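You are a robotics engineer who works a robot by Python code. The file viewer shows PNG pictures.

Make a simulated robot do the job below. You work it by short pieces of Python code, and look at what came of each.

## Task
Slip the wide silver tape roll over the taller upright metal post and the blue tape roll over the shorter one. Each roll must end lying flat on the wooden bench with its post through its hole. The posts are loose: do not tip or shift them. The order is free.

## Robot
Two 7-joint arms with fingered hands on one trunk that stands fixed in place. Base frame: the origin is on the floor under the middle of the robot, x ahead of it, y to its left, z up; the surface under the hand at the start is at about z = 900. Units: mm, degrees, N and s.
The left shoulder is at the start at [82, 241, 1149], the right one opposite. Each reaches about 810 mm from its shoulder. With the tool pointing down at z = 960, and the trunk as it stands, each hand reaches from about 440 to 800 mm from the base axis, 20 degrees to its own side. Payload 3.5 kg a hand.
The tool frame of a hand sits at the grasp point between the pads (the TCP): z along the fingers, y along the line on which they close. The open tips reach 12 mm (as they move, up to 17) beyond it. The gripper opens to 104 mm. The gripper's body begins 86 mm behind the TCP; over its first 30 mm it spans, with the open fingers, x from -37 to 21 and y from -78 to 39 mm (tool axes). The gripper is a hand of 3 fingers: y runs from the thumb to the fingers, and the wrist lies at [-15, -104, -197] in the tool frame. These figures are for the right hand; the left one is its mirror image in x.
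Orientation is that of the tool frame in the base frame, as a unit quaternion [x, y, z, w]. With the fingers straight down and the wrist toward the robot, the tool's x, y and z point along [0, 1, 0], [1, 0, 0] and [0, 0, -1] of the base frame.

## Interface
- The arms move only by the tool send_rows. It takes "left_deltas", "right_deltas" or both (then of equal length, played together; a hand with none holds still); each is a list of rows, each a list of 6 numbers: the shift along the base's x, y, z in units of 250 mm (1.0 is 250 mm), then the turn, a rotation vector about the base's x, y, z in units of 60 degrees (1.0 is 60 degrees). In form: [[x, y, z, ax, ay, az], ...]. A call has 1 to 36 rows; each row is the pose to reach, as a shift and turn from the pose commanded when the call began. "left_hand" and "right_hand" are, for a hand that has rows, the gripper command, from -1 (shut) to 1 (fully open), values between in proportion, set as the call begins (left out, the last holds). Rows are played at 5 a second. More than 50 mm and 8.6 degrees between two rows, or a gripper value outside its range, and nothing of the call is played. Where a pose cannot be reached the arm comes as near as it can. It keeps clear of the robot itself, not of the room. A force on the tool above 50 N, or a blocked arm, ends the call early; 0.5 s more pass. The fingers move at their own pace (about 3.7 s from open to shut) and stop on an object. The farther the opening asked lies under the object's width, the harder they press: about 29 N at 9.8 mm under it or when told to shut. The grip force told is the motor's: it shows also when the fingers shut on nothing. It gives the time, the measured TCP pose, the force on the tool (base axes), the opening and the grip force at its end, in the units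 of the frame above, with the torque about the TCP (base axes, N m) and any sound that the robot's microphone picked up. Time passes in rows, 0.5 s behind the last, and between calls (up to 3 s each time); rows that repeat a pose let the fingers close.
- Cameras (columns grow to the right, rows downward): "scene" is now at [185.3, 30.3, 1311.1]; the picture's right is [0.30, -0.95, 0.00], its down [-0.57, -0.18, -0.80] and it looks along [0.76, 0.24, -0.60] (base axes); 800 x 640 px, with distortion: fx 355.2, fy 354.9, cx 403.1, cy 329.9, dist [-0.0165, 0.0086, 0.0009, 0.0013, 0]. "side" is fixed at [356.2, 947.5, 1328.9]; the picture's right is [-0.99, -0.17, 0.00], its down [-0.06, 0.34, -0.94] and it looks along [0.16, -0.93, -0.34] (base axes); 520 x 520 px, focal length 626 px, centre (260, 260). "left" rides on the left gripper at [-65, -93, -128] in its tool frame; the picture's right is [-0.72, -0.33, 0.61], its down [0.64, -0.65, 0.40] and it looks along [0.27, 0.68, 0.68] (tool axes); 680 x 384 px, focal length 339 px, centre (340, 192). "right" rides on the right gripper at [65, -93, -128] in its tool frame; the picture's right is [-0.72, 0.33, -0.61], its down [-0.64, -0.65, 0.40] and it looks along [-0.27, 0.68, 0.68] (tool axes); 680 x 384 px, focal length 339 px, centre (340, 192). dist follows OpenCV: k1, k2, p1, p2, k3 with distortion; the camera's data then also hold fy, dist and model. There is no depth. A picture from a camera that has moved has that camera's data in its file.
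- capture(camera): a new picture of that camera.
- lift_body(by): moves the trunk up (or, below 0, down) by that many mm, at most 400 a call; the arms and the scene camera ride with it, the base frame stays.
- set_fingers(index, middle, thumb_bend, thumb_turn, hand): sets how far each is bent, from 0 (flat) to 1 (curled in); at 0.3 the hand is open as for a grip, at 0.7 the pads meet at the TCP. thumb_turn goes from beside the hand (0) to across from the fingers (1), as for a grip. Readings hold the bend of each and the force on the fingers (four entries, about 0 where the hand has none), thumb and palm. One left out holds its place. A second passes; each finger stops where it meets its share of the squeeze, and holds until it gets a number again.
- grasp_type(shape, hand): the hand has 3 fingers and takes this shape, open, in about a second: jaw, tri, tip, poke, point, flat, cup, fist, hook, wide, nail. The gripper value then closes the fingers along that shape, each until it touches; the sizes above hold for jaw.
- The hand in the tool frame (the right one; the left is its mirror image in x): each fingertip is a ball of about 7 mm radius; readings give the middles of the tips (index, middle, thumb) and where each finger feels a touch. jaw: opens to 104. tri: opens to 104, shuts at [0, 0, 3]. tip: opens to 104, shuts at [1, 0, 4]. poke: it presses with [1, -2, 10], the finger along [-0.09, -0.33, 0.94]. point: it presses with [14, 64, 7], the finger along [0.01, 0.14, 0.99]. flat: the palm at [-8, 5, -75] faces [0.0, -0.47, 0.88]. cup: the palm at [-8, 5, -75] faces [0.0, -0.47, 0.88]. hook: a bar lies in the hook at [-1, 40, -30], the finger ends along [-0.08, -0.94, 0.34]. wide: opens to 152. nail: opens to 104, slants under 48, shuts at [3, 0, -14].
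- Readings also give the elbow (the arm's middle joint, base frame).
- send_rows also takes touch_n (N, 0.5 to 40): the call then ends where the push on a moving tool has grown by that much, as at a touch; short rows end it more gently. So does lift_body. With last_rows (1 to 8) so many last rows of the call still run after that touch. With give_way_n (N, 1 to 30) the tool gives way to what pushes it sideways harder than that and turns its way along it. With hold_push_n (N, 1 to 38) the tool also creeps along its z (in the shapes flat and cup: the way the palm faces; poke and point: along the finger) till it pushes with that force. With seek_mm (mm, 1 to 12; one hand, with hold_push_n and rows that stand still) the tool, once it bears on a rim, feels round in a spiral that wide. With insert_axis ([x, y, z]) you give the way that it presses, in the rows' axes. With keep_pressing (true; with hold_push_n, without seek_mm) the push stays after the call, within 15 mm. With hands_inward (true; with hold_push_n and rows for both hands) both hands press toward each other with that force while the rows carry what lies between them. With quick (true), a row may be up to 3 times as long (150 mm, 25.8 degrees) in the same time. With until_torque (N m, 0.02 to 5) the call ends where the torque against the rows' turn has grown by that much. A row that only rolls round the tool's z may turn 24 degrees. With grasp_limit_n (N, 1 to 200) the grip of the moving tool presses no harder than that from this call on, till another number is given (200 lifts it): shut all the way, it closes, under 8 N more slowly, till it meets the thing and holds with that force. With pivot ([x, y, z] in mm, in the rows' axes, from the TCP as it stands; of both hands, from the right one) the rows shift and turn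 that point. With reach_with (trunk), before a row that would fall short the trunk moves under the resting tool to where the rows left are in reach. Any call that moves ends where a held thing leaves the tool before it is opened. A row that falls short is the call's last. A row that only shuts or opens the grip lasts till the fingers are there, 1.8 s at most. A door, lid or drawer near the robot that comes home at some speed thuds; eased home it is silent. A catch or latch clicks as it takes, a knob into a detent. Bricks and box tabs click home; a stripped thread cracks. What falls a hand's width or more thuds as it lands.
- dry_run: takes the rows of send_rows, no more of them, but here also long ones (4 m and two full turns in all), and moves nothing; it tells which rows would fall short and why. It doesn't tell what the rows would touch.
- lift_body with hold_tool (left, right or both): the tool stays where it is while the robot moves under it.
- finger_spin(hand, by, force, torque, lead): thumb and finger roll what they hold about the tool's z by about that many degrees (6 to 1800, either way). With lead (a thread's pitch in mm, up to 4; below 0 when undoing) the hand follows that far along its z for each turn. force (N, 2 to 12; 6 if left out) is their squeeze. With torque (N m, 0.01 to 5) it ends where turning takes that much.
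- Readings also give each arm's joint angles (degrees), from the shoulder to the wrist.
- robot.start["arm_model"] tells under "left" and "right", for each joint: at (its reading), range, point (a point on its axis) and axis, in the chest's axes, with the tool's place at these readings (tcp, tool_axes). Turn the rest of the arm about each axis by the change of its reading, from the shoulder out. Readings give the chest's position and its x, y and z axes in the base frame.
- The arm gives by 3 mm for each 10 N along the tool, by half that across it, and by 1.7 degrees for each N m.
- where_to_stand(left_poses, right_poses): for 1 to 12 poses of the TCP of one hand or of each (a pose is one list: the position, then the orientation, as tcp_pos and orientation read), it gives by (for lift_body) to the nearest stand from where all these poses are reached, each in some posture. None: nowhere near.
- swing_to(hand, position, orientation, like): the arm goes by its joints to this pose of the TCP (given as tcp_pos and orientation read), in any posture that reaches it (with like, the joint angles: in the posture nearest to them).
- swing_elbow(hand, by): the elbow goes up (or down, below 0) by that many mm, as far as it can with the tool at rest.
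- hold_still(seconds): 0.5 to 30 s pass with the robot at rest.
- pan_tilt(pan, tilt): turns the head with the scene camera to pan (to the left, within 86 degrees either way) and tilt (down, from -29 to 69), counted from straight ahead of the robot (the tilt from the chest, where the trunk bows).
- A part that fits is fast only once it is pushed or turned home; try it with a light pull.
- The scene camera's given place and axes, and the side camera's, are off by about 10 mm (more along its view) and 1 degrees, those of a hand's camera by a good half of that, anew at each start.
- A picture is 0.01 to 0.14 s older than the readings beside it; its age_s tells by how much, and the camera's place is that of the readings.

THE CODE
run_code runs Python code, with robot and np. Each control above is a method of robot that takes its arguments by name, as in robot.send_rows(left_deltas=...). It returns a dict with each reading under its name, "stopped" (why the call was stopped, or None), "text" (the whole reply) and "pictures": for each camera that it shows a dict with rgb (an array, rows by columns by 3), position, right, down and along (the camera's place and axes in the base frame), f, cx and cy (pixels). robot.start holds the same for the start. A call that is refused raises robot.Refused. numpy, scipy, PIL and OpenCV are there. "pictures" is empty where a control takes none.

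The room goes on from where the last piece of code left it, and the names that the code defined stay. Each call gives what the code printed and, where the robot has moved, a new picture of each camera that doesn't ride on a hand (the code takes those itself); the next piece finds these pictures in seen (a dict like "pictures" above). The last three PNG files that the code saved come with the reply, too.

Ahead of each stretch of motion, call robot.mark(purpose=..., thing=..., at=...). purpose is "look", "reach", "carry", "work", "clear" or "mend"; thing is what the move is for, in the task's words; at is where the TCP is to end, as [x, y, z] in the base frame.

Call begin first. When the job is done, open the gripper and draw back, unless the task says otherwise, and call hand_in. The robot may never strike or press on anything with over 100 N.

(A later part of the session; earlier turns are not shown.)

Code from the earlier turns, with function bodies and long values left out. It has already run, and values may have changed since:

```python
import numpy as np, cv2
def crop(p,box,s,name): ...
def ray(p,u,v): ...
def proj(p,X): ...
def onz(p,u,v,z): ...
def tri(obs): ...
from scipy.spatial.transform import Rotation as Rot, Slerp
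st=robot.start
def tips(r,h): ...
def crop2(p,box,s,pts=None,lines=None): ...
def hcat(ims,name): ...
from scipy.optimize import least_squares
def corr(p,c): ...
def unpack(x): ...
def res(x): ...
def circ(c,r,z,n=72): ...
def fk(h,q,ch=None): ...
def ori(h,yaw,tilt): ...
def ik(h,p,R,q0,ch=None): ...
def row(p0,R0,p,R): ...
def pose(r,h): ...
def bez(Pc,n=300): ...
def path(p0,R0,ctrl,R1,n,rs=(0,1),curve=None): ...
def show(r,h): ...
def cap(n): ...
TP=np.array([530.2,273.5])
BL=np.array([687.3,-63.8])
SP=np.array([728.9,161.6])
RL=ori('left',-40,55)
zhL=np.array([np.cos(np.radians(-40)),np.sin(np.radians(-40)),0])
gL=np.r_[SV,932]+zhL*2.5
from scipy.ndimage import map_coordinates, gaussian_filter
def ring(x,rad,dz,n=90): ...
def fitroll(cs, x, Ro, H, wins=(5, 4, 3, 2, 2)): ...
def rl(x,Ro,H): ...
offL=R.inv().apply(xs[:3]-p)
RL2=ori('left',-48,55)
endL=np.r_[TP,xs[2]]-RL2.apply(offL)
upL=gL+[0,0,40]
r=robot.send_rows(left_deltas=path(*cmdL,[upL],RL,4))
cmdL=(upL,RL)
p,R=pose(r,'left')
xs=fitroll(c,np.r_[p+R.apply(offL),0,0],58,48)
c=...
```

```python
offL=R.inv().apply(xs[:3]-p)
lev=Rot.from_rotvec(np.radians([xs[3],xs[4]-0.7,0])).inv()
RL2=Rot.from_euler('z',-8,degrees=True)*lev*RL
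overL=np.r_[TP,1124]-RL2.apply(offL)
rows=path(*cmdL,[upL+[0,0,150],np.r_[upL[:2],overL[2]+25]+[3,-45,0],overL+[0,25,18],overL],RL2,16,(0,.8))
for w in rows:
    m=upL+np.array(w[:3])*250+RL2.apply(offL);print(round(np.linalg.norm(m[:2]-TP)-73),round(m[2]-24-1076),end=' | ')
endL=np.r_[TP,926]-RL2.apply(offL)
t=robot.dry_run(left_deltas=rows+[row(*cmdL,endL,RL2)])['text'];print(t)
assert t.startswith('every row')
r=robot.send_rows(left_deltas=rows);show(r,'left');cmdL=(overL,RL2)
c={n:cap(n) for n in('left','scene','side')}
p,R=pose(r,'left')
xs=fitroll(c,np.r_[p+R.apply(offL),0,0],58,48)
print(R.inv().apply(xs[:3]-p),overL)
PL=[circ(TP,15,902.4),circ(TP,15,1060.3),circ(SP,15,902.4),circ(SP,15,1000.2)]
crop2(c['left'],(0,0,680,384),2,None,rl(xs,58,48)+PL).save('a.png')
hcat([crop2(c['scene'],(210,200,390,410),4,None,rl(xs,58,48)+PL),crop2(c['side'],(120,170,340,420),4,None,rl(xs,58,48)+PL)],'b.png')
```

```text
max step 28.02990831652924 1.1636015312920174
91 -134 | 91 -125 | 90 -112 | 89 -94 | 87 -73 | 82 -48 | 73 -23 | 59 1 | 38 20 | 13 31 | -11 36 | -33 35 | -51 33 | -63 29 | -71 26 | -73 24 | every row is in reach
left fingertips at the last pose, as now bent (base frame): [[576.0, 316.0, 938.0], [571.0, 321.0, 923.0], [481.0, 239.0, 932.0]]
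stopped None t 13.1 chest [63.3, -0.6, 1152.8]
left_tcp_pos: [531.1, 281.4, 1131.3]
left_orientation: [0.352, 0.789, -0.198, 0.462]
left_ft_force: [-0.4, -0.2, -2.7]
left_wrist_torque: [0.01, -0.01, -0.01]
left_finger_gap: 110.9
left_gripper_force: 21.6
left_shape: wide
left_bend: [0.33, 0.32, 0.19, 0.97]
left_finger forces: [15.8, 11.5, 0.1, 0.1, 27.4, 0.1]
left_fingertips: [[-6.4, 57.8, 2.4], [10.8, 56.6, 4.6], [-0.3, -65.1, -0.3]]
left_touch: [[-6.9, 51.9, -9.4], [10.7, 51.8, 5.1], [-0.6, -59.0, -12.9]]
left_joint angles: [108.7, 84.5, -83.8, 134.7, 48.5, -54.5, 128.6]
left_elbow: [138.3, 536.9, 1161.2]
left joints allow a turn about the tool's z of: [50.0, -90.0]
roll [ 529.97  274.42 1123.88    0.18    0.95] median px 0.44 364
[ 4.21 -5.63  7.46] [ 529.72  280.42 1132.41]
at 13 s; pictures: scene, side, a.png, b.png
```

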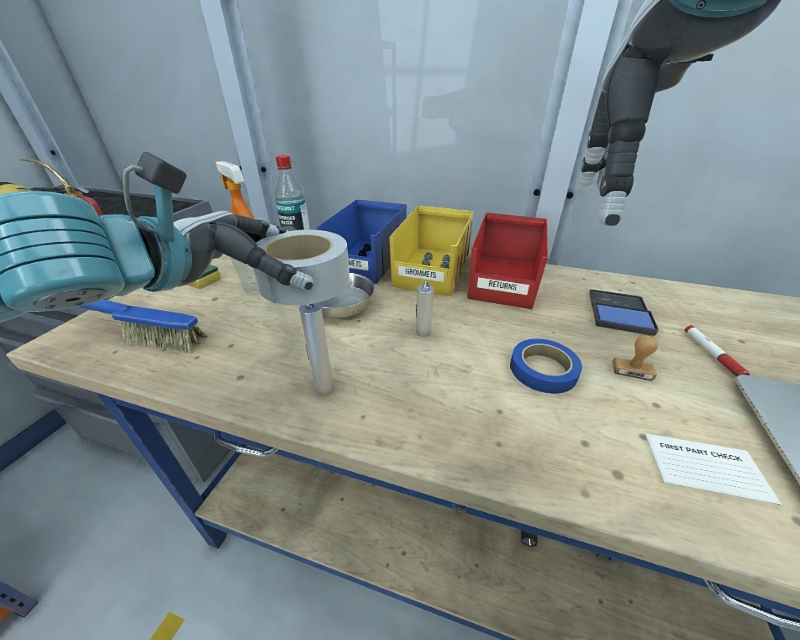

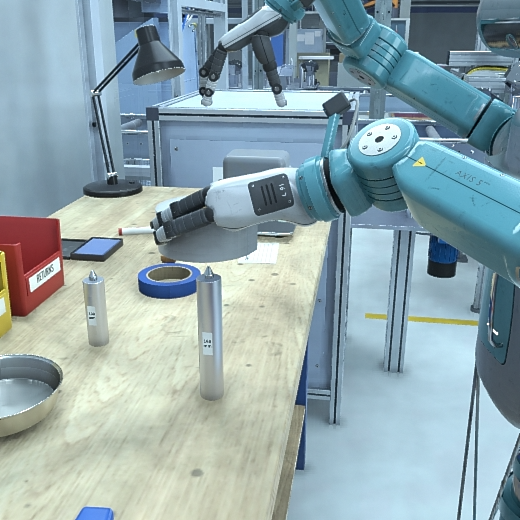

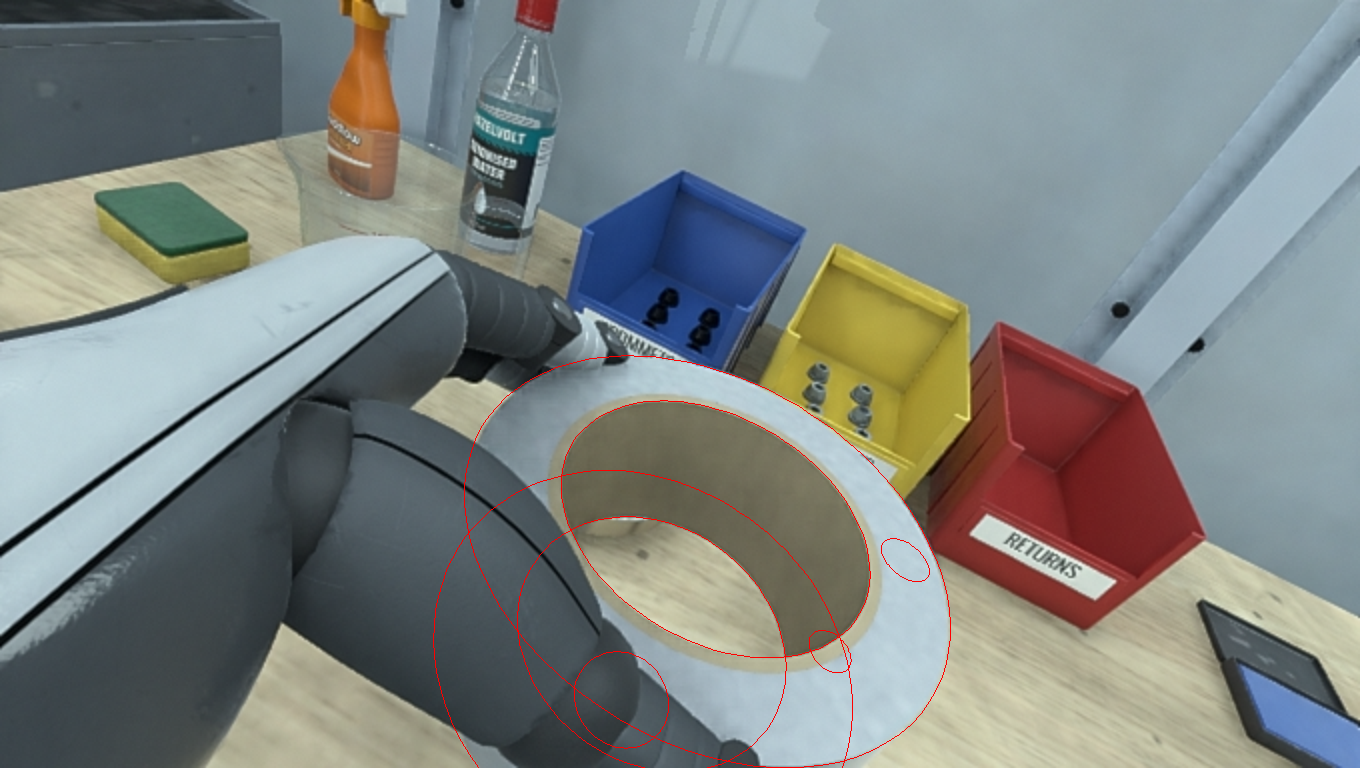

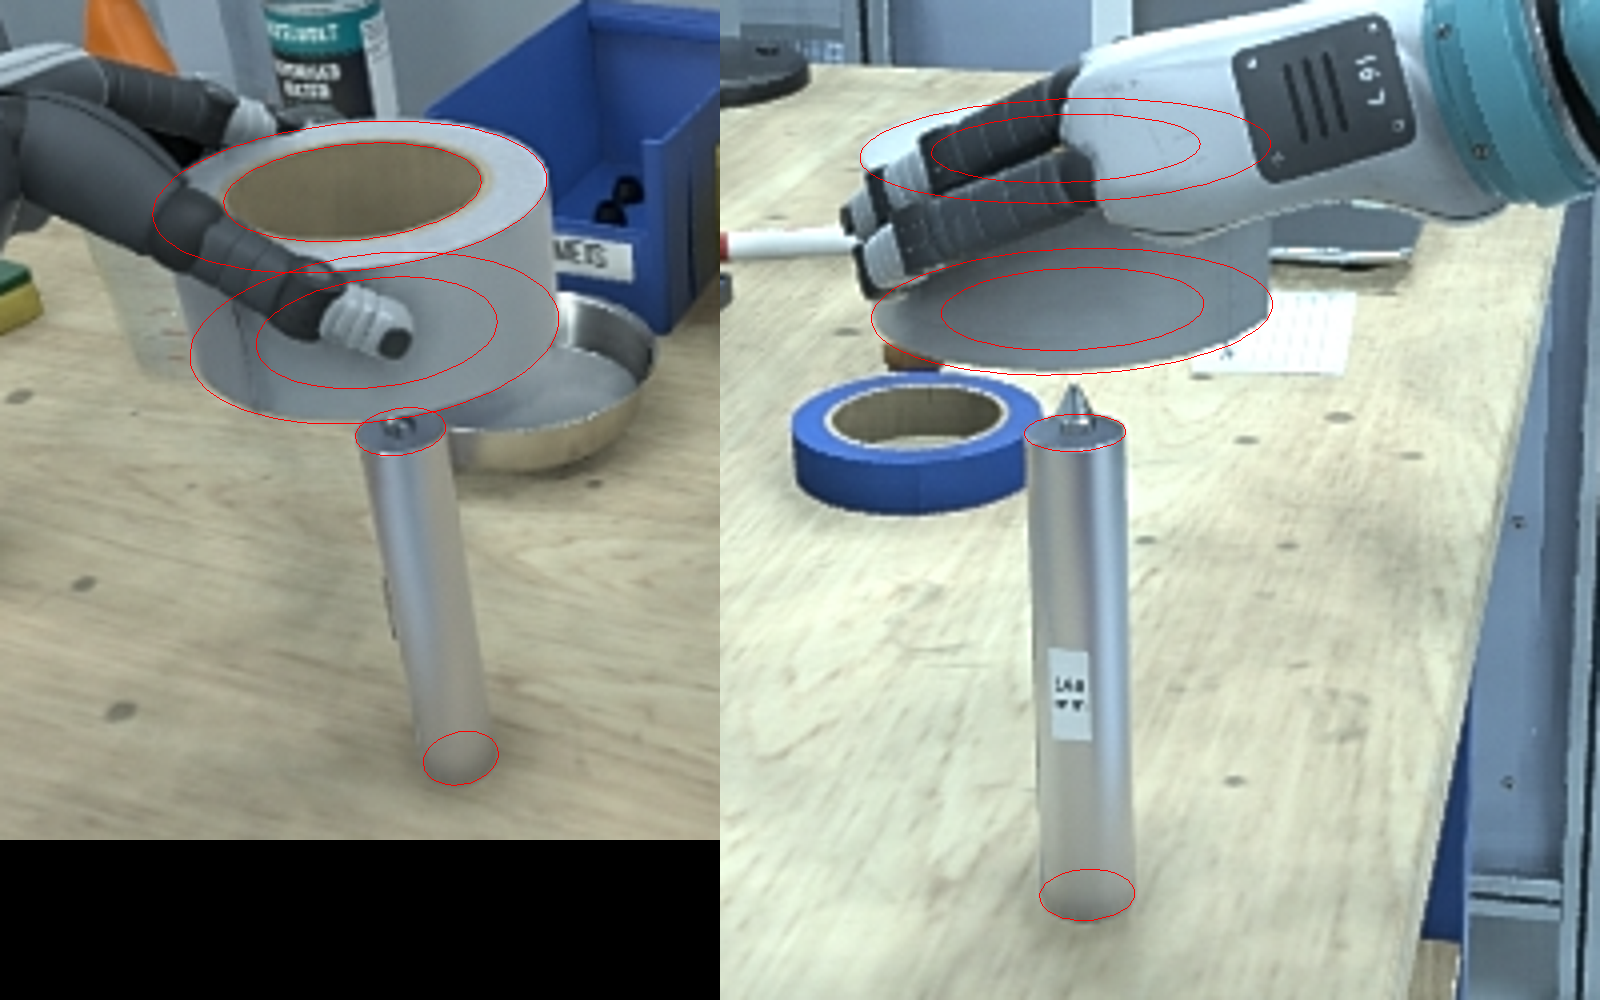

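```python
lowL=overL+[0.2,-0.5,931-xs[2]]
rows=path(*cmdL,[lowL],RL2,17)
t=robot.dry_run(left_deltas=rows)['text'];print(t);assert t.startswith('every row')
r=robot.send_rows(left_deltas=rows);show(r,'left');cmdL=(lowL,RL2)
assert r['stopped'] is None
r=robot.send_rows(left_deltas=[[0,0,-d/250,0,0,0] for d in(2,4,6,7.5,9)],touch_n=3);show(r,'left')
c={n:cap(n) for n in('left','scene','side')}
p,R=pose(r,'left')
xs=fitroll(c,np.r_[TP,926,0,0],58,48)
crop2(c['left'],(0,0,680,384),2,None,rl(xs,58,48)+PL).save('a.png')
hcat([crop2(c['scene'],(200,270,400,450),4,None,rl(xs,58,48)+PL),crop2(c['side'],(120,240,340,450),4,None,rl(xs,58,48)+PL)],'b.png')
```

```text
max step 17.796500639235944 0.0
every row is in reach
left fingertips at the last pose, as now bent (base frame): [[576.0, 316.0, 943.0], [571.0, 319.0, 927.0], [481.0, 237.0, 938.0]]
stopped None t 16.7 chest [63.3, -0.6, 1152.8]
left_tcp_pos: [529.7, 280.8, 938.9]
left_orientation: [0.353, 0.789, -0.198, 0.462]
left_ft_force: [0.5, -0.7, -2.1]
left_wrist_torque: [0.03, -0.02, -0.01]
left_finger_gap: 110.8
left_gripper_force: 22.2
left_shape: wide
left_bend: [0.32, 0.32, 0.19, 0.97]
left_finger forces: [16.2, 11.6, 0.0, 0.0, 27.5, 0.0]
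left_fingertips: [[-6.4, 57.8, 2.4], [10.8, 56.6, 4.6], [1.2, -65.3, -2.0]]
left_touch: [[-7.0, 53.2, -8.9], [11.9, 52.3, 4.3], [0.4, -59.2, -13.0]]
left_joint angles: [78.6, 80.9, -96.1, 130.1, -6.9, -43.3, 163.4]
left_elbow: [151.3, 534.8, 1119.6]
left joints allow a turn about the tool's z of: [30.0, -160.0]
stopped stopped in row 5 (left hand): the force on the tool changed by as much as was asked; the commanded pose now lies on the row's line, as far along as the tool got t 18.5 chest [63.2, -0.7, 1152.8]
left_tcp_pos: [529.9, 279.2, 931.6]
left_orientation: [0.354, 0.788, -0.199, 0.463]
left_ft_force: [-0.8, -0.2, -1.5]
left_wrist_torque: [0.03, -0.06, 0.01]
left_finger_gap: 111.0
left_gripper_force: 21.6
left_shape: wide
left_bend: [0.32, 0.32, 0.18, 0.97]
left_finger forces: [17.3, 11.6, 0.0, 0.0, 28.6, 0.0]
left_fingertips: [[-6.4, 57.8, 2.4], [10.8, 56.6, 4.6], [-0.6, -65.7, -0.5]]
left_touch: [[-6.3, 51.2, -8.8], [11.0, 52.2, 5.3], [-1.5, -58.5, -12.6]]
left_joint angles: [77.4, 80.3, -96.1, 129.4, -8.7, -43.4, 164.7]
left_elbow: [153.5, 534.2, 1117.2]
left joints allow a turn about the tool's z of: [20.0, -160.0]
stopped in row 5 (left hand): the force on the tool changed by as much as was asked; the commanded pose now lies on the row's line, as far along as the tool got
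roll [531.28 273.11 924.41   0.06   0.58] median px 0.27 359
at 18 s; pictures: scene, side, a.png, b.png
```

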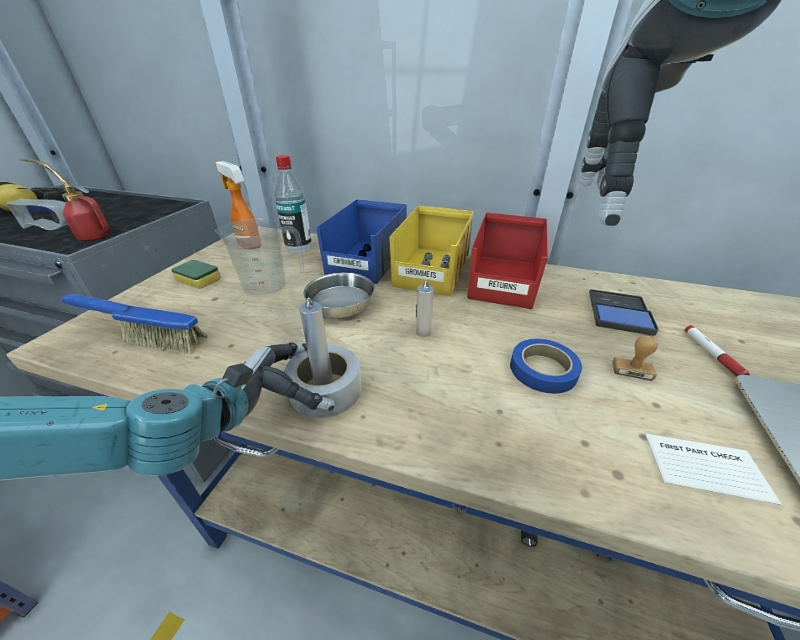

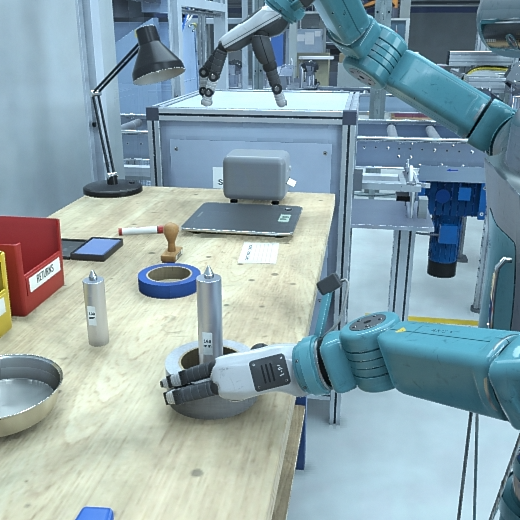

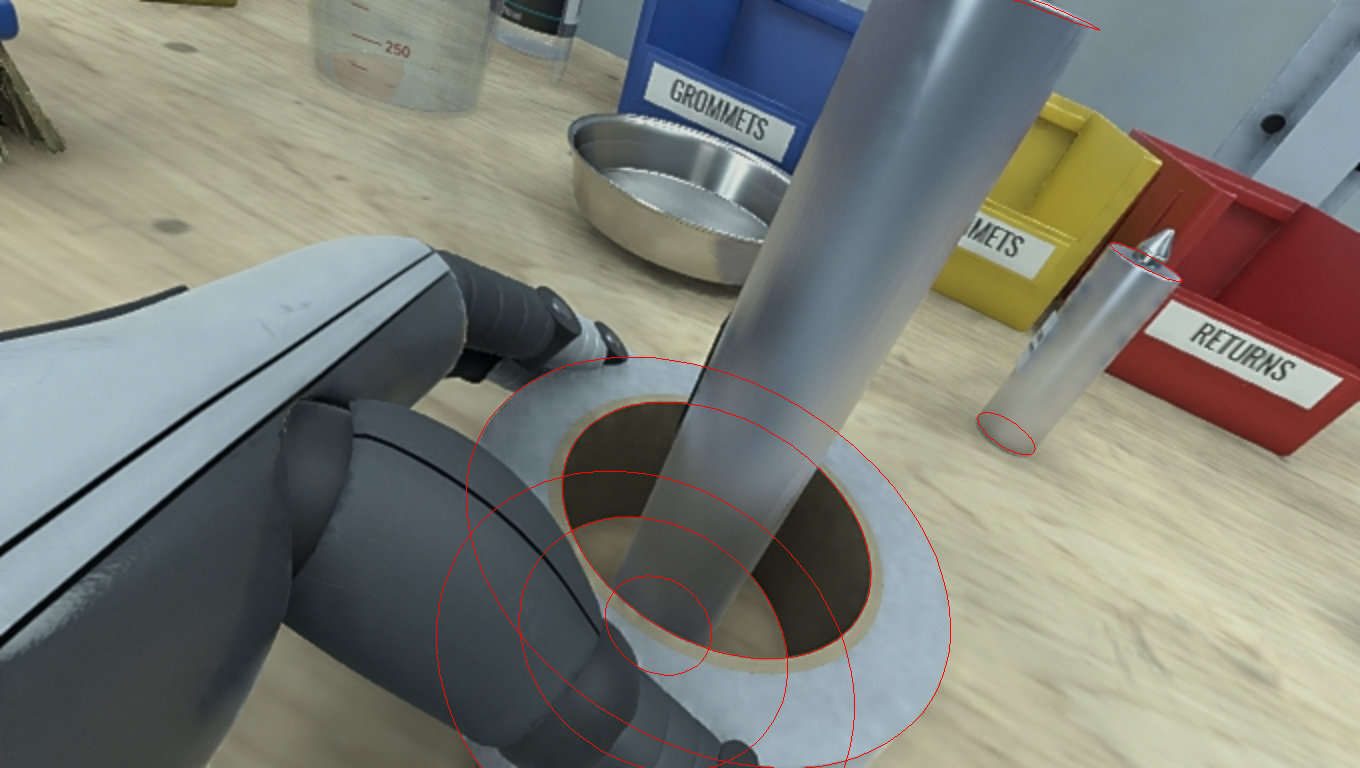

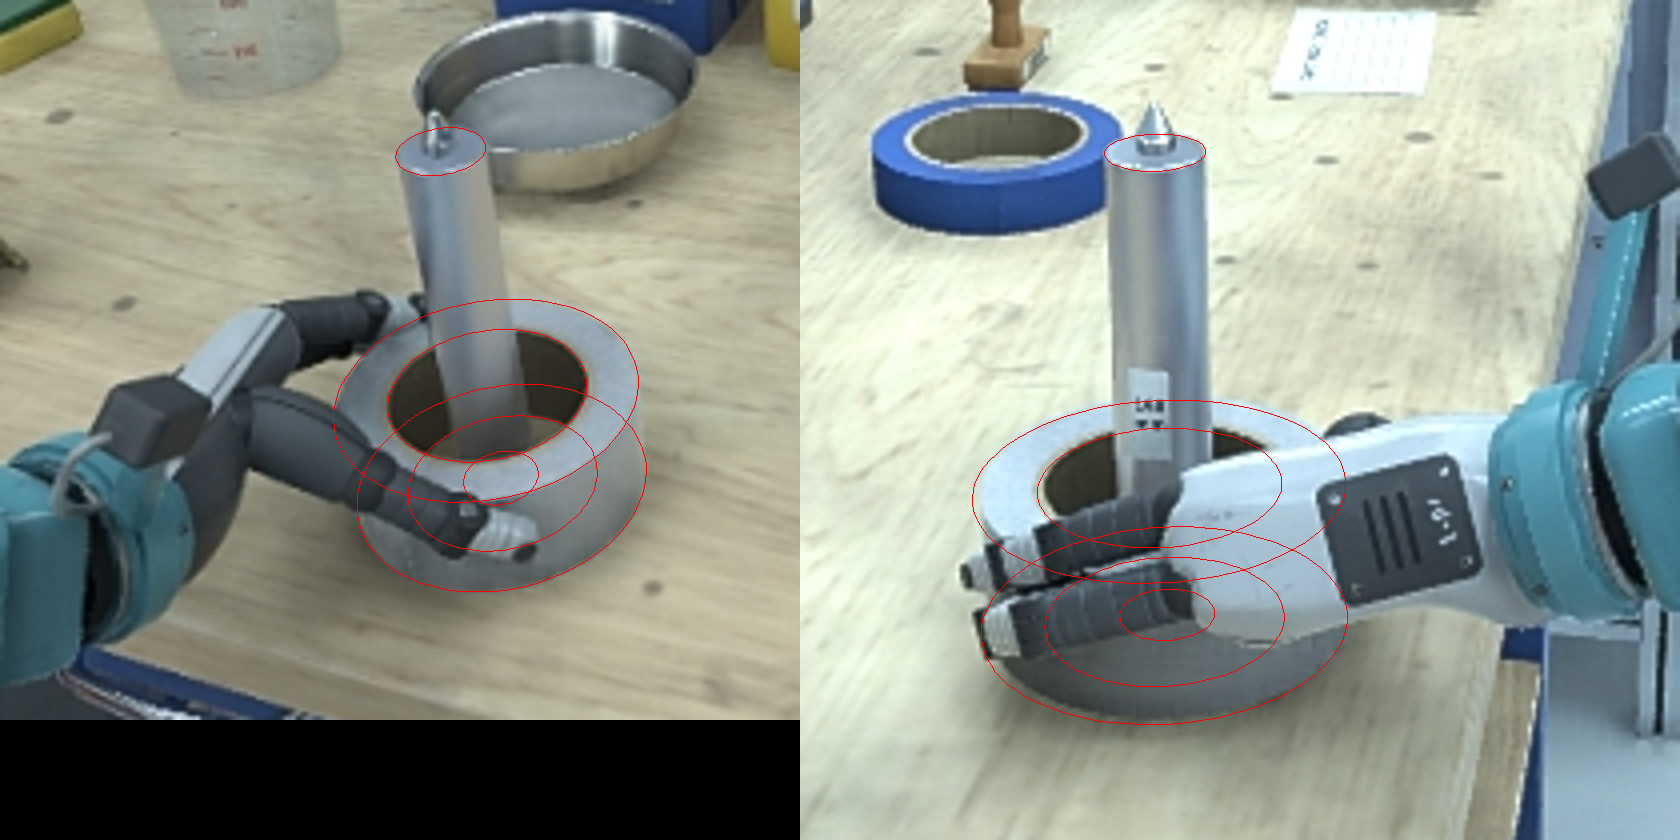

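```python
pL=np.array([lowL[0],lowL[1],931.8]);zh2=np.array([np.cos(np.radians(-48)),np.sin(np.radians(-48)),0])
restL=np.array([450,415,1050.])
rows=path(pL,RL2,[pL-zh2*60+[0,0,60],restL],RL2,10)
t=robot.dry_run(left_deltas=rows)['text'];print(t);assert t.startswith('every row')
robot.mark(purpose='clear',thing='wide silver tape roll',at=restL.tolist())
r=robot.send_rows(left_deltas=[[0]*6],left_hand=0.85);print(r['left_finger_gap'],r['left_finger forces'],r['left_tcp_pos'])
assert r['left_finger_gap']>132 and max(r['left_finger forces'])<1
r=robot.send_rows(left_deltas=rows);show(r,'left')
assert r['stopped'] is None
RR1=ori('right',45,49);zhR=np.array([.7071,.7071,0])
gR=np.r_[BL,920.5]+zhR*5
preR=gR+[0,0,50]-zhR*20
p0,R0=pose(st,'right')
rows=path(p0,R0,[preR+[0,0,110]-zhR*45,preR],RR1,15,(0,.95))
t=robot.dry_run(right_deltas=rows)['text'];print(t);assert t.startswith('every row')
robot.mark(purpose='reach',thing='blue tape roll',at=gR.tolist())
r=robot.grasp_type(shape='wide',hand='right')
r=robot.send_rows(right_deltas=rows,right_hand=0.76);show(r,'right');cmdR=(preR,RR1)
c={n:cap(n) for n in('right','scene','side')}
xb=fitroll(c,np.r_[BL,914,0,0],55,24)
crop2(c['right'],(0,0,680,384),2,tips(r,'right'),rl(xb,55,24)+PL).save('a.png')
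hcat([crop2(c['scene'],(470,290,670,450),4,tips(r,'right'),rl(xb,55,24)+PL),crop2(c['side'],(70,200,290,440),4,tips(r,'right'),rl(xb,55,24)+PL)],'b.png')
```

```text
max step 30.512240956306076 0.0
every row is in reach
left fingertips at the last pose, as now bent (base frame): [[496.0, 451.0, 1055.0], [491.0, 454.0, 1038.0], [401.0, 373.0, 1049.0]]
140.9 [0.1, 0.0, 0.0, 0.1, 0.0, 0.0] [529.8, 279.2, 931.6]
stopped None t 22.3 chest [63.1, -0.7, 1152.8]
left_tcp_pos: [451.0, 415.4, 1049.4]
left_orientation: [0.354, 0.789, -0.198, 0.462]
left_ft_force: [-0.3, -0.7, -0.4]
left_wrist_torque: [0.03, 0.0, 0.0]
left_finger_gap: 141.2
left_gripper_force: 0.2
left_shape: wide
left_bend: [0.19, 0.2, 0.0, 1.0]
left_finger forces: [0.1, 0.0, 0.0, 0.1, 0.0, 0.0]
left_fingertips: [[-6.4, 77.3, -9.5], [11.1, 77.0, -8.8], [0.6, -77.9, -10.6]]
left_joint angles: [67.0, 117.7, -72.1, 131.5, 30.9, -9.3, 136.2]
left_elbow: [-10.2, 520.2, 1218.5]
left joints allow a turn about the tool's z of: [360.0, -30.0]
max step 31.53986867228862 7.2097773819059645
every row is in reach
right fingertips at the last pose, as now bent (base frame): [[722.0, -110.0, 973.0], [715.0, -119.0, 959.0], [636.0, -31.0, 969.0]]
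stopped None t 26.6 chest [63.1, -0.6, 1152.7]
right_tcp_pos: [675.1, -73.8, 969.8]
right_orientation: [0.84, 0.349, 0.383, -0.161]
right_ft_force: [-0.9, -0.4, -0.4]
right_wrist_torque: [0.01, 0.0, 0.03]
right_finger_gap: 132.6
right_gripper_force: 0.1
right_shape: wide
right_bend: [0.21, 0.22, 0.0, 1.0]
right_finger forces: [0.0, 0.0, 0.0, 0.0, 0.0, 0.1]
right_fingertips: [[5.8, 73.1, -6.9], [-10.2, 74.3, -5.5], [-0.2, -73.4, -7.4]]
right_joint angles: [86.9, 28.3, -83.8, 96.0, -157.3, 70.9, -41.2]
right_elbow: [353.0, -358.6, 1088.4]
right joints allow a turn about the tool's z of: [300.0, -10.0]
roll [688.33 -63.63 914.23  -0.15  -0.63] median px 0.29 454
at 27 s; pictures: scene, side, a.png, b.png
```

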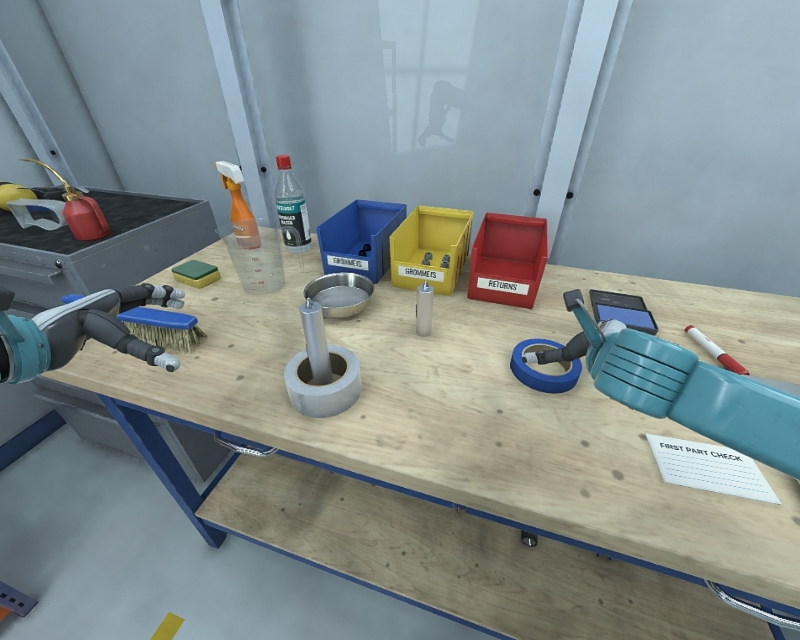

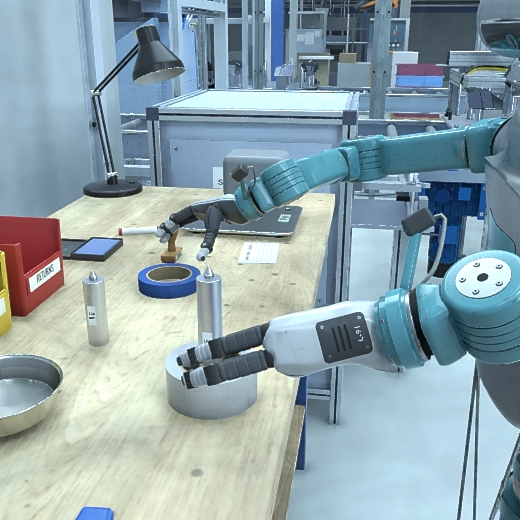

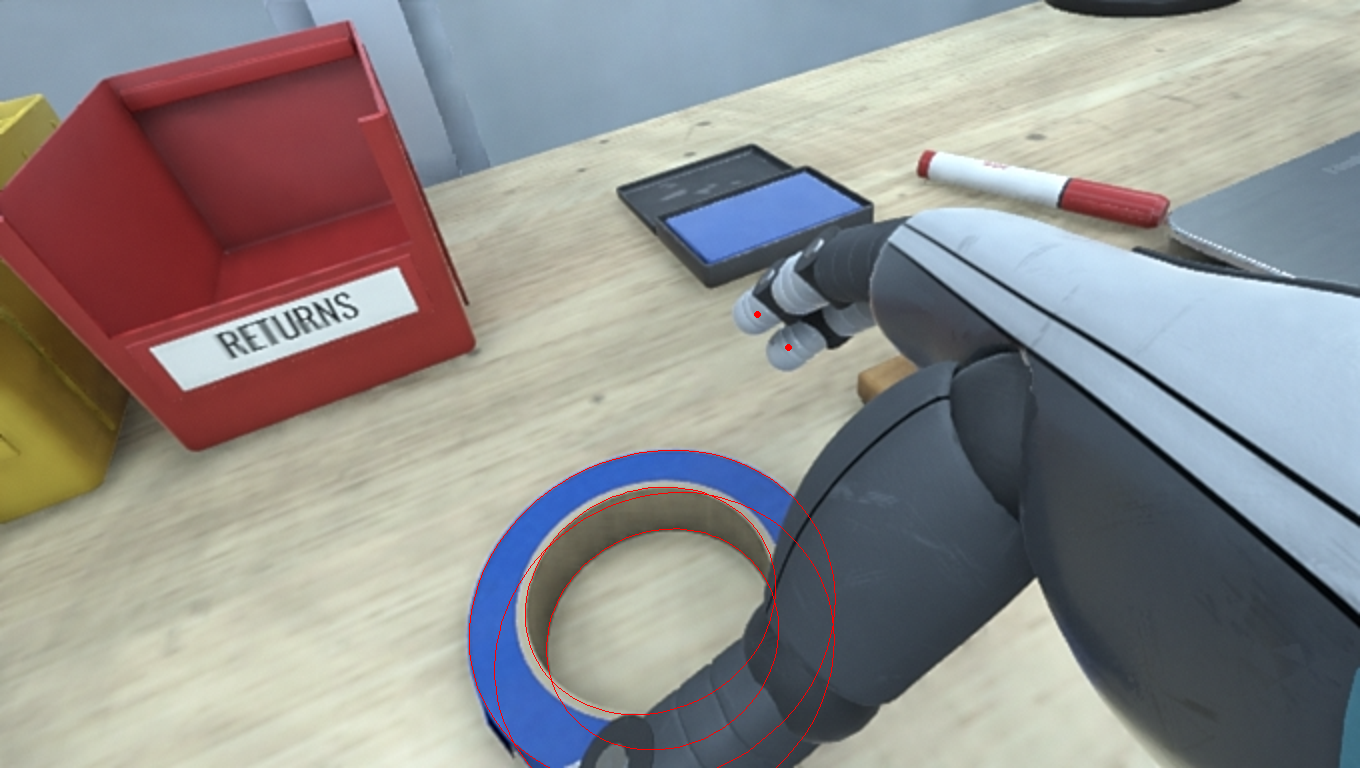

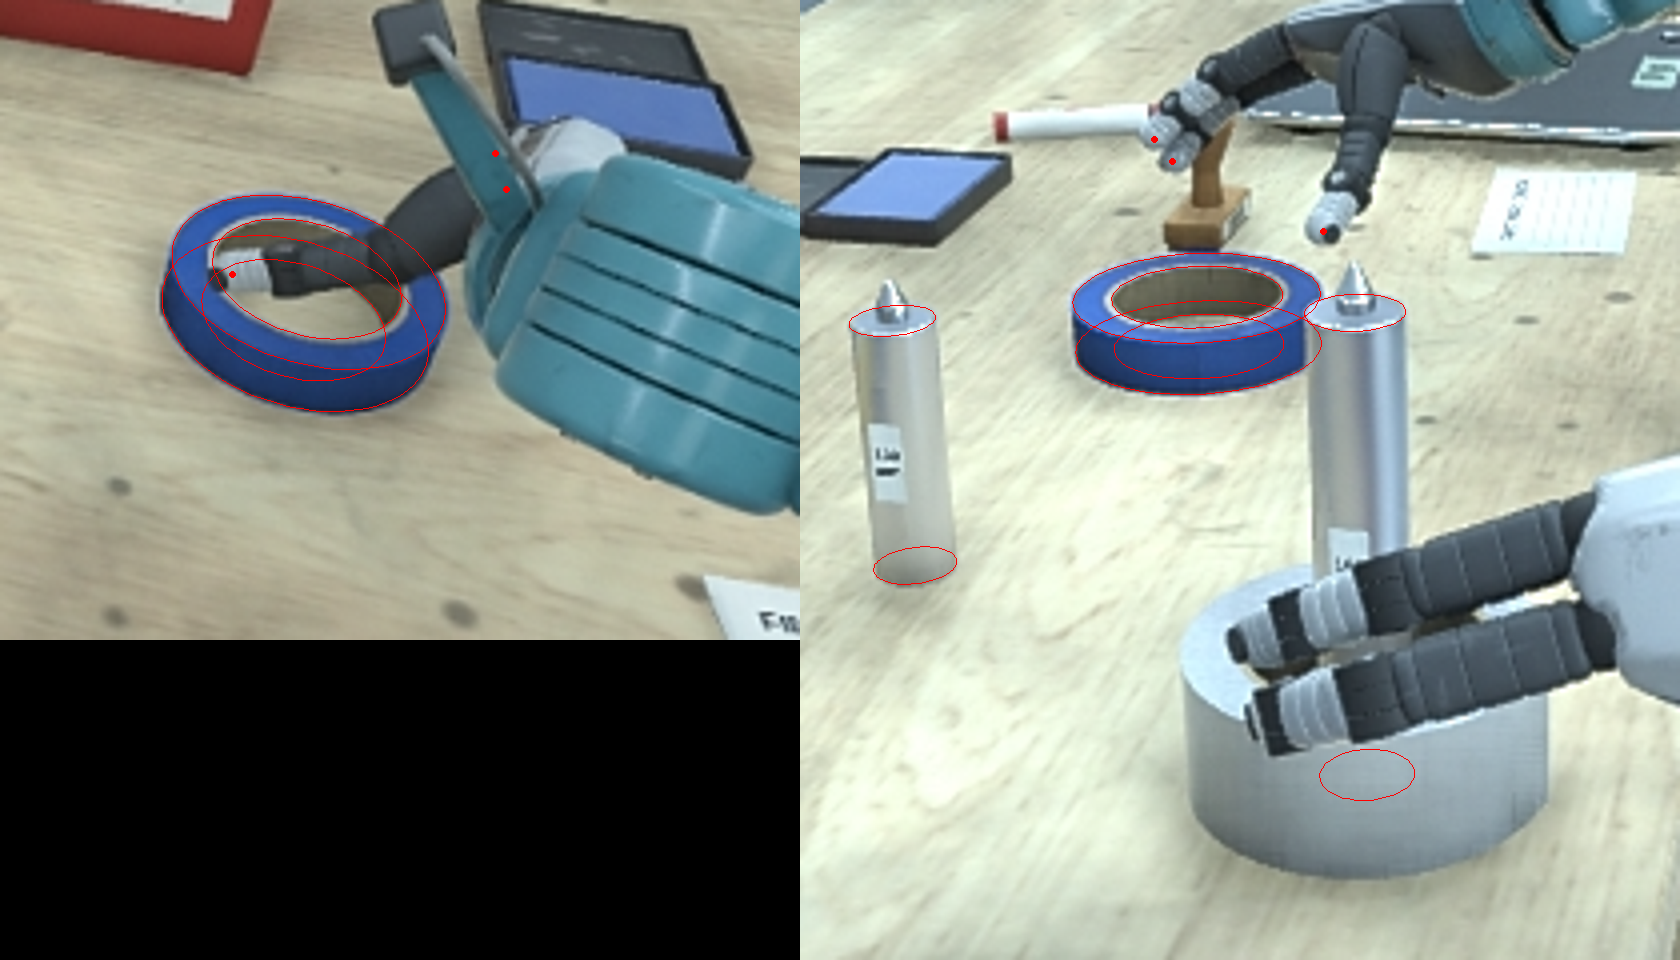

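```python
gR=np.r_[xb[:2],920.6]+zhR*4.5+[0.7,-0.7,0]
rows=path(*cmdR,[gR+[0,0,22]-zhR*4,gR],RR1,7)
RR2=ori('right',70,49)
t=robot.dry_run(right_deltas=rows+[row(*cmdR,gR+[0,0,100],RR1),row(*cmdR,[727,158,1058],RR2),row(*cmdR,[727,158,990],RR2),row(*cmdR,[727,158,917],RR2)])['text'];print(t)
r=robot.send_rows(right_deltas=rows);show(r,'right');cmdR=(gR,RR1)
assert r['stopped'] is None and max(r['right_finger forces'])<1
r=robot.send_rows(right_deltas=[[0]*6],right_hand=-1,grasp_limit_n=14);show(r,'right')
c={n:cap(n) for n in('right','scene','side')}
xb=fitroll(c,xb+np.r_[zhR*3,0,0],55,24)
p,R=pose(r,'right');offR=R.inv().apply(xb[:3]-p);print(offR,(xb[:3]-p)@zhR,tips(r,'right'))
crop2(c['right'],(0,0,680,384),2,tips(r,'right'),rl(xb,55,24)+PL).save('a.png')
hcat([crop2(c['scene'],(490,310,630,430),6,tips(r,'right'),rl(xb,55,24)),crop2(c['side'],(110,200,250,320),6,tips(r,'right'),rl(xb,55,24))],'b.png')
```

```text
max step 12.05482806846254 7.951386703658792e-16
every row is in reach
right fingertips at the last pose, as now bent (base frame): [[795.0, 132.0, 926.0], [792.0, 122.0, 912.0], [656.0, 178.0, 921.0]]
stopped None t 28.4 chest [63.1, -0.7, 1152.7]
right_tcp_pos: [690.9, -60.5, 921.1]
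right_orientation: [0.84, 0.349, 0.383, -0.16]
right_ft_force: [-0.4, -0.8, -0.8]
right_wrist_torque: [0.01, 0.01, 0.02]
right_finger_gap: 132.6
right_gripper_force: 0.1
right_shape: wide
right_bend: [0.21, 0.22, 0.0, 1.0]
right_finger forces: [0.1, 0.0, 0.0, 0.1, 0.0, 0.1]
right_fingertips: [[5.8, 73.1, -6.9], [-10.2, 74.3, -5.5], [-0.2, -73.4, -7.4]]
right_joint angles: [82.5, 23.8, -85.9, 87.3, -162.6, 65.3, -38.9]
right_elbow: [356.7, -338.6, 1064.7]
right joints allow a turn about the tool's z of: [110.0, -10.0]
stopped None t 30.3 chest [62.8, -0.7, 1152.7]
right_tcp_pos: [691.7, -60.3, 921.1]
right_orientation: [0.84, 0.35, 0.384, -0.158]
right_ft_force: [-0.6, -0.4, 3.2]
right_mean force: [-0.19, -0.01, 0.84]
right_wrist_torque: [-0.08, -0.12, -0.03]
right_finger_gap: 107.2
right_gripper_force: 14.2
right_shape: wide
right_bend: [0.3, 0.29, 0.38, 0.97]
right_finger forces: [9.8, 5.9, 0.0, 0.1, 16.1, 0.0]
right_fingertips: [[8.8, 58.6, 3.7], [-11.7, 59.1, 4.3], [-0.3, -61.2, 0.2]]
right_touch: [[4.7, 55.0, 1.1], [-10.4, 55.8, 5.3], [1.1, -56.0, -5.2]]
right_joint angles: [82.6, 23.8, -86.0, 87.4, -162.9, 65.4, -38.9]
right_elbow: [356.7, -338.6, 1064.7]
right joints allow a turn about the tool's z of: [110.0, -10.0]
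roll [687.63 -62.72 916.72  -2.48   1.8 ] median px 0.57 360
[-6.31 -1.19 -0.59] -4.582649096139687 [[ 739.27  -95.55  925.52]
 [ 730.51 -105.14  909.64]
 [ 648.28  -17.17  920.54]]
at 30 s; pictures: scene, side, a.png, b.png
```

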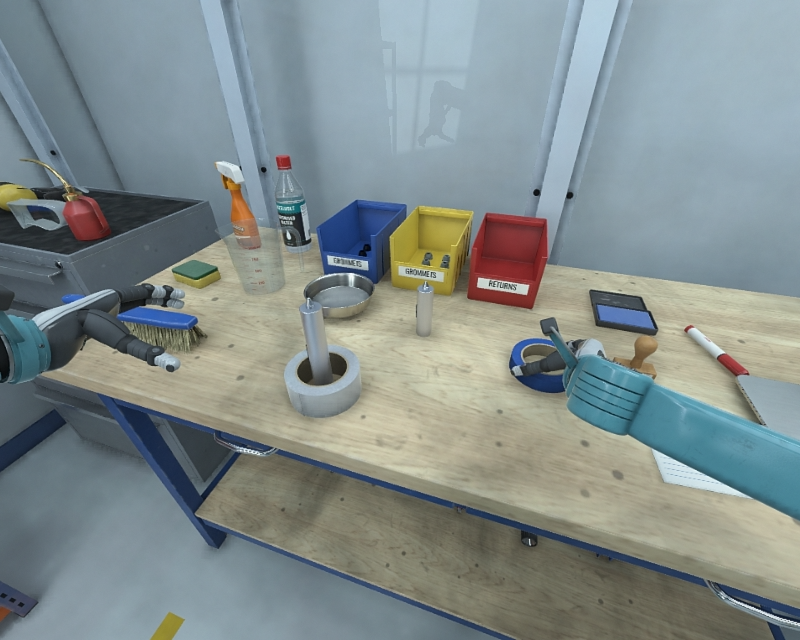

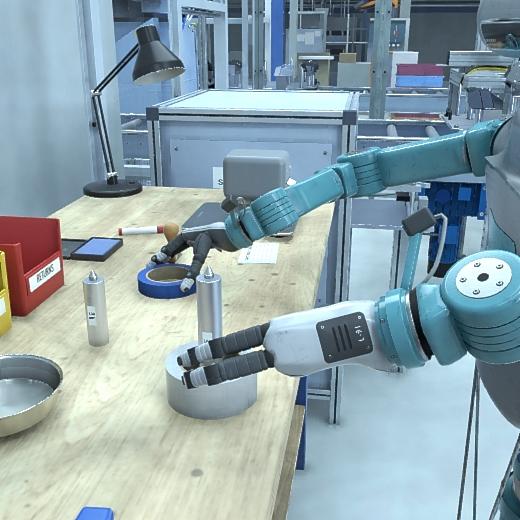

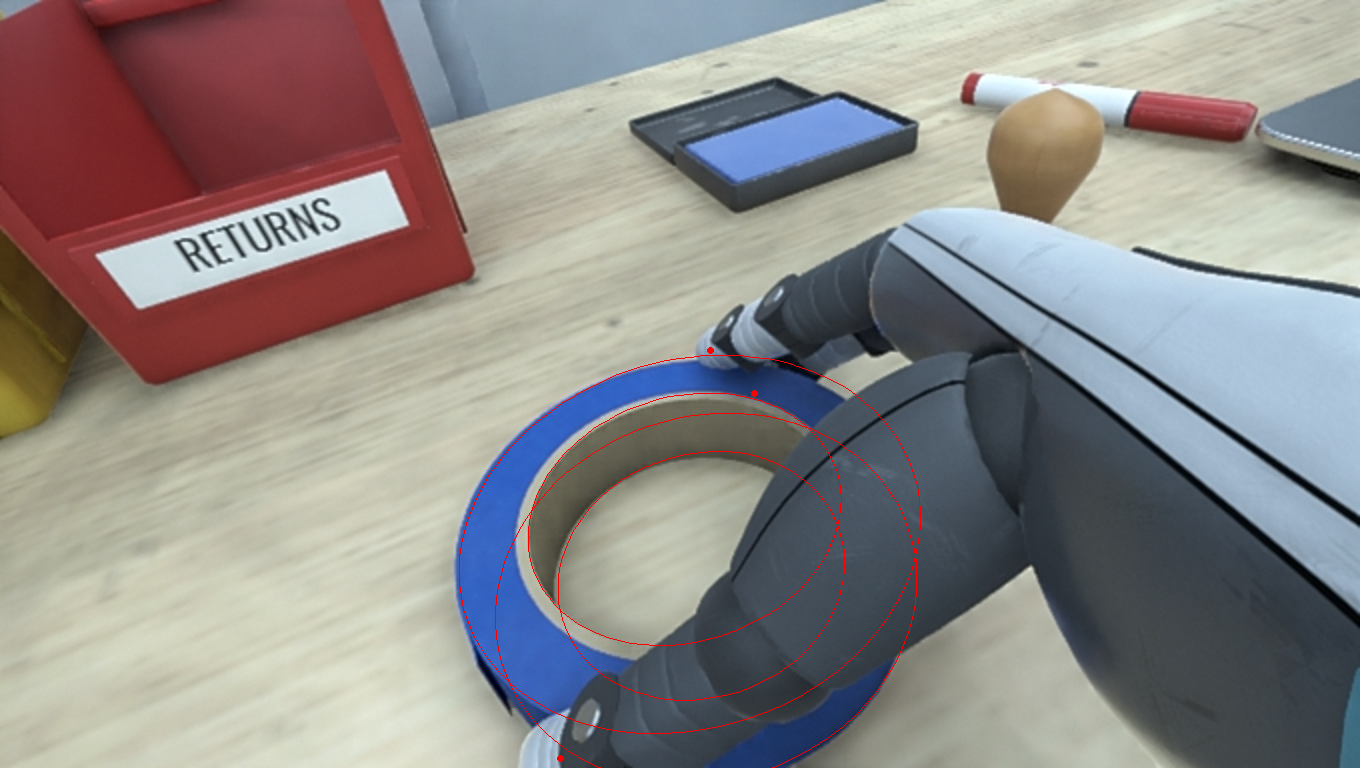

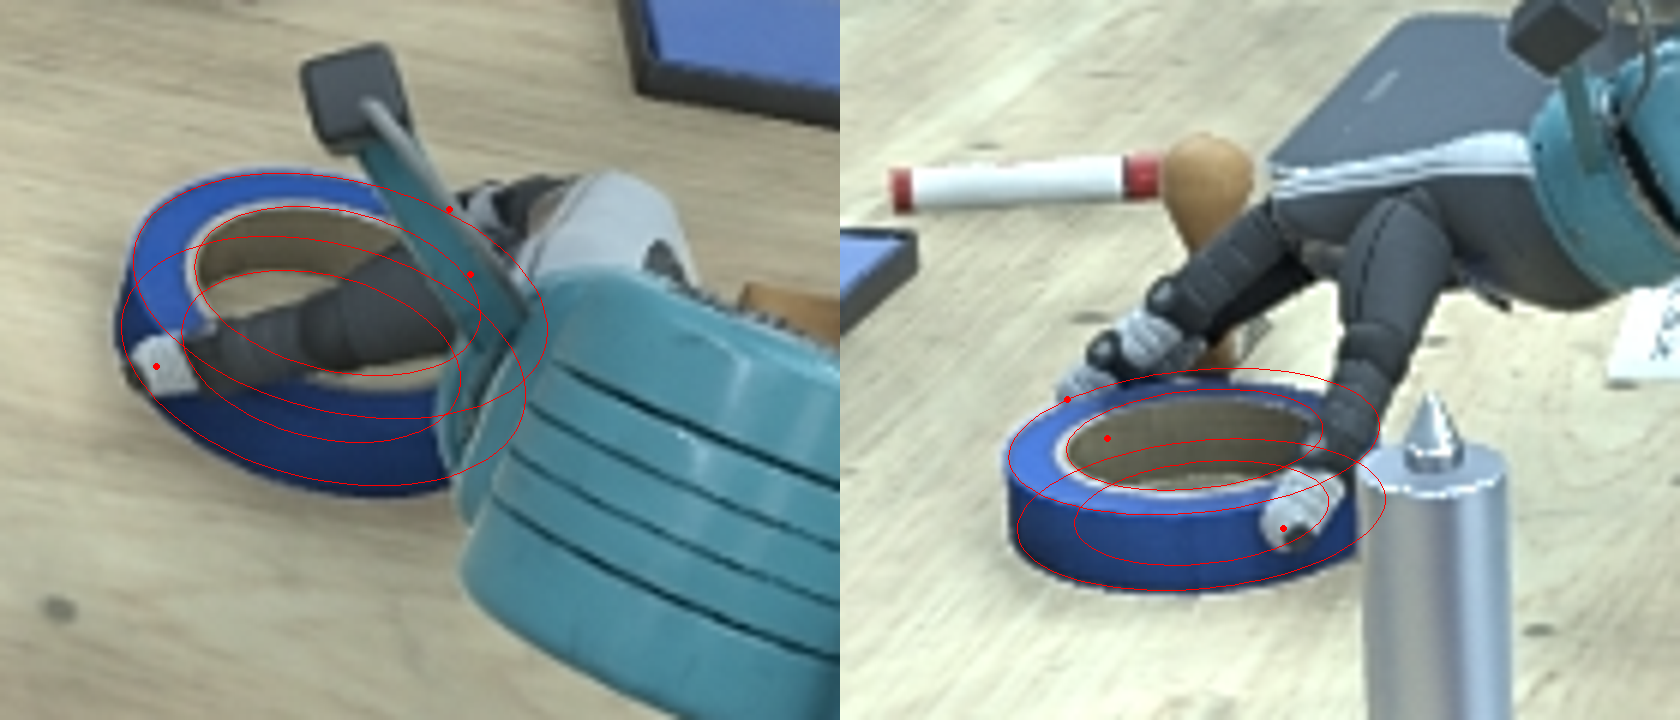

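```python
xb=fitroll(c,[688,-61.5,914,0,0],55,24,(2,1.5,1.5));offR=R.inv().apply(xb[:3]-p);print(offR)
robot.mark(purpose='carry',thing='blue tape roll',at=[727,159,920])
upR=gR+[0,0,30]
r=robot.send_rows(right_deltas=path(*cmdR,[upR],RR1,4));show(r,'right');cmdR=(upR,RR1)
c={n:cap(n) for n in('right','scene','side')}
p,R=pose(r,'right')
xb=fitroll(c,np.r_[p+R.apply(offR),0,0],55,24,(3,2,1.5,1.5))
print(R.inv().apply(xb[:3]-p),(xb[:3]-p)@zhR,tips(r,'right'))
crop2(c['right'],(0,0,680,384),2,tips(r,'right'),rl(xb,55,24)+PL).save('a.png')
hcat([crop2(c['scene'],(490,290,630,410),6,tips(r,'right'),rl(xb,55,24)),crop2(c['side'],(110,190,250,310),6,tips(r,'right'),rl(xb,55,24))],'b.png')
```

```text
roll [687.52 -61.66 914.72  -0.21  -0.77] median px 0.33 373
[-7.38 -2.03  1.22]
max step 10.606601717798185 7.951386703658792e-16
stopped None t 31.5 chest [63.2, -0.7, 1152.6]
right_tcp_pos: [690.8, -60.5, 950.9]
right_orientation: [0.84, 0.35, 0.382, -0.16]
right_ft_force: [-0.3, 0.3, -0.6]
right_wrist_torque: [-0.03, 0.01, -0.04]
right_finger_gap: 93.7
right_gripper_force: 13.6
right_shape: wide
right_bend: [0.36, 0.29, 0.37, 0.97]
right_finger forces: [3.5, 11.6, 0.1, 0.1, 13.3, 0.1]
right_fingertips: [[6.2, 49.4, 5.2], [-12.6, 61.7, 3.2], [-0.2, -58.7, 0.6]]
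right_touch: [[1.1, 53.5, 9.0], [-10.5, 56.3, 3.1], [2.0, -53.4, -3.7]]
right_joint angles: [85.4, 24.4, -84.5, 89.4, -159.1, 67.8, -41.1]
right_elbow: [360.3, -337.1, 1077.4]
right joints allow a turn about the tool's z of: [110.0, -10.0]
roll [686.48 -61.43 943.77  -0.15   2.77] median px 0.54 247
[-7.81 -2.4   1.89] -3.715857696953955 [[ 731.53  -89.58  952.09]
 [ 730.5  -108.07  939.21]
 [ 649.32  -18.96  950.44]]
at 31 s; pictures: scene, side, a.png, b.png
```

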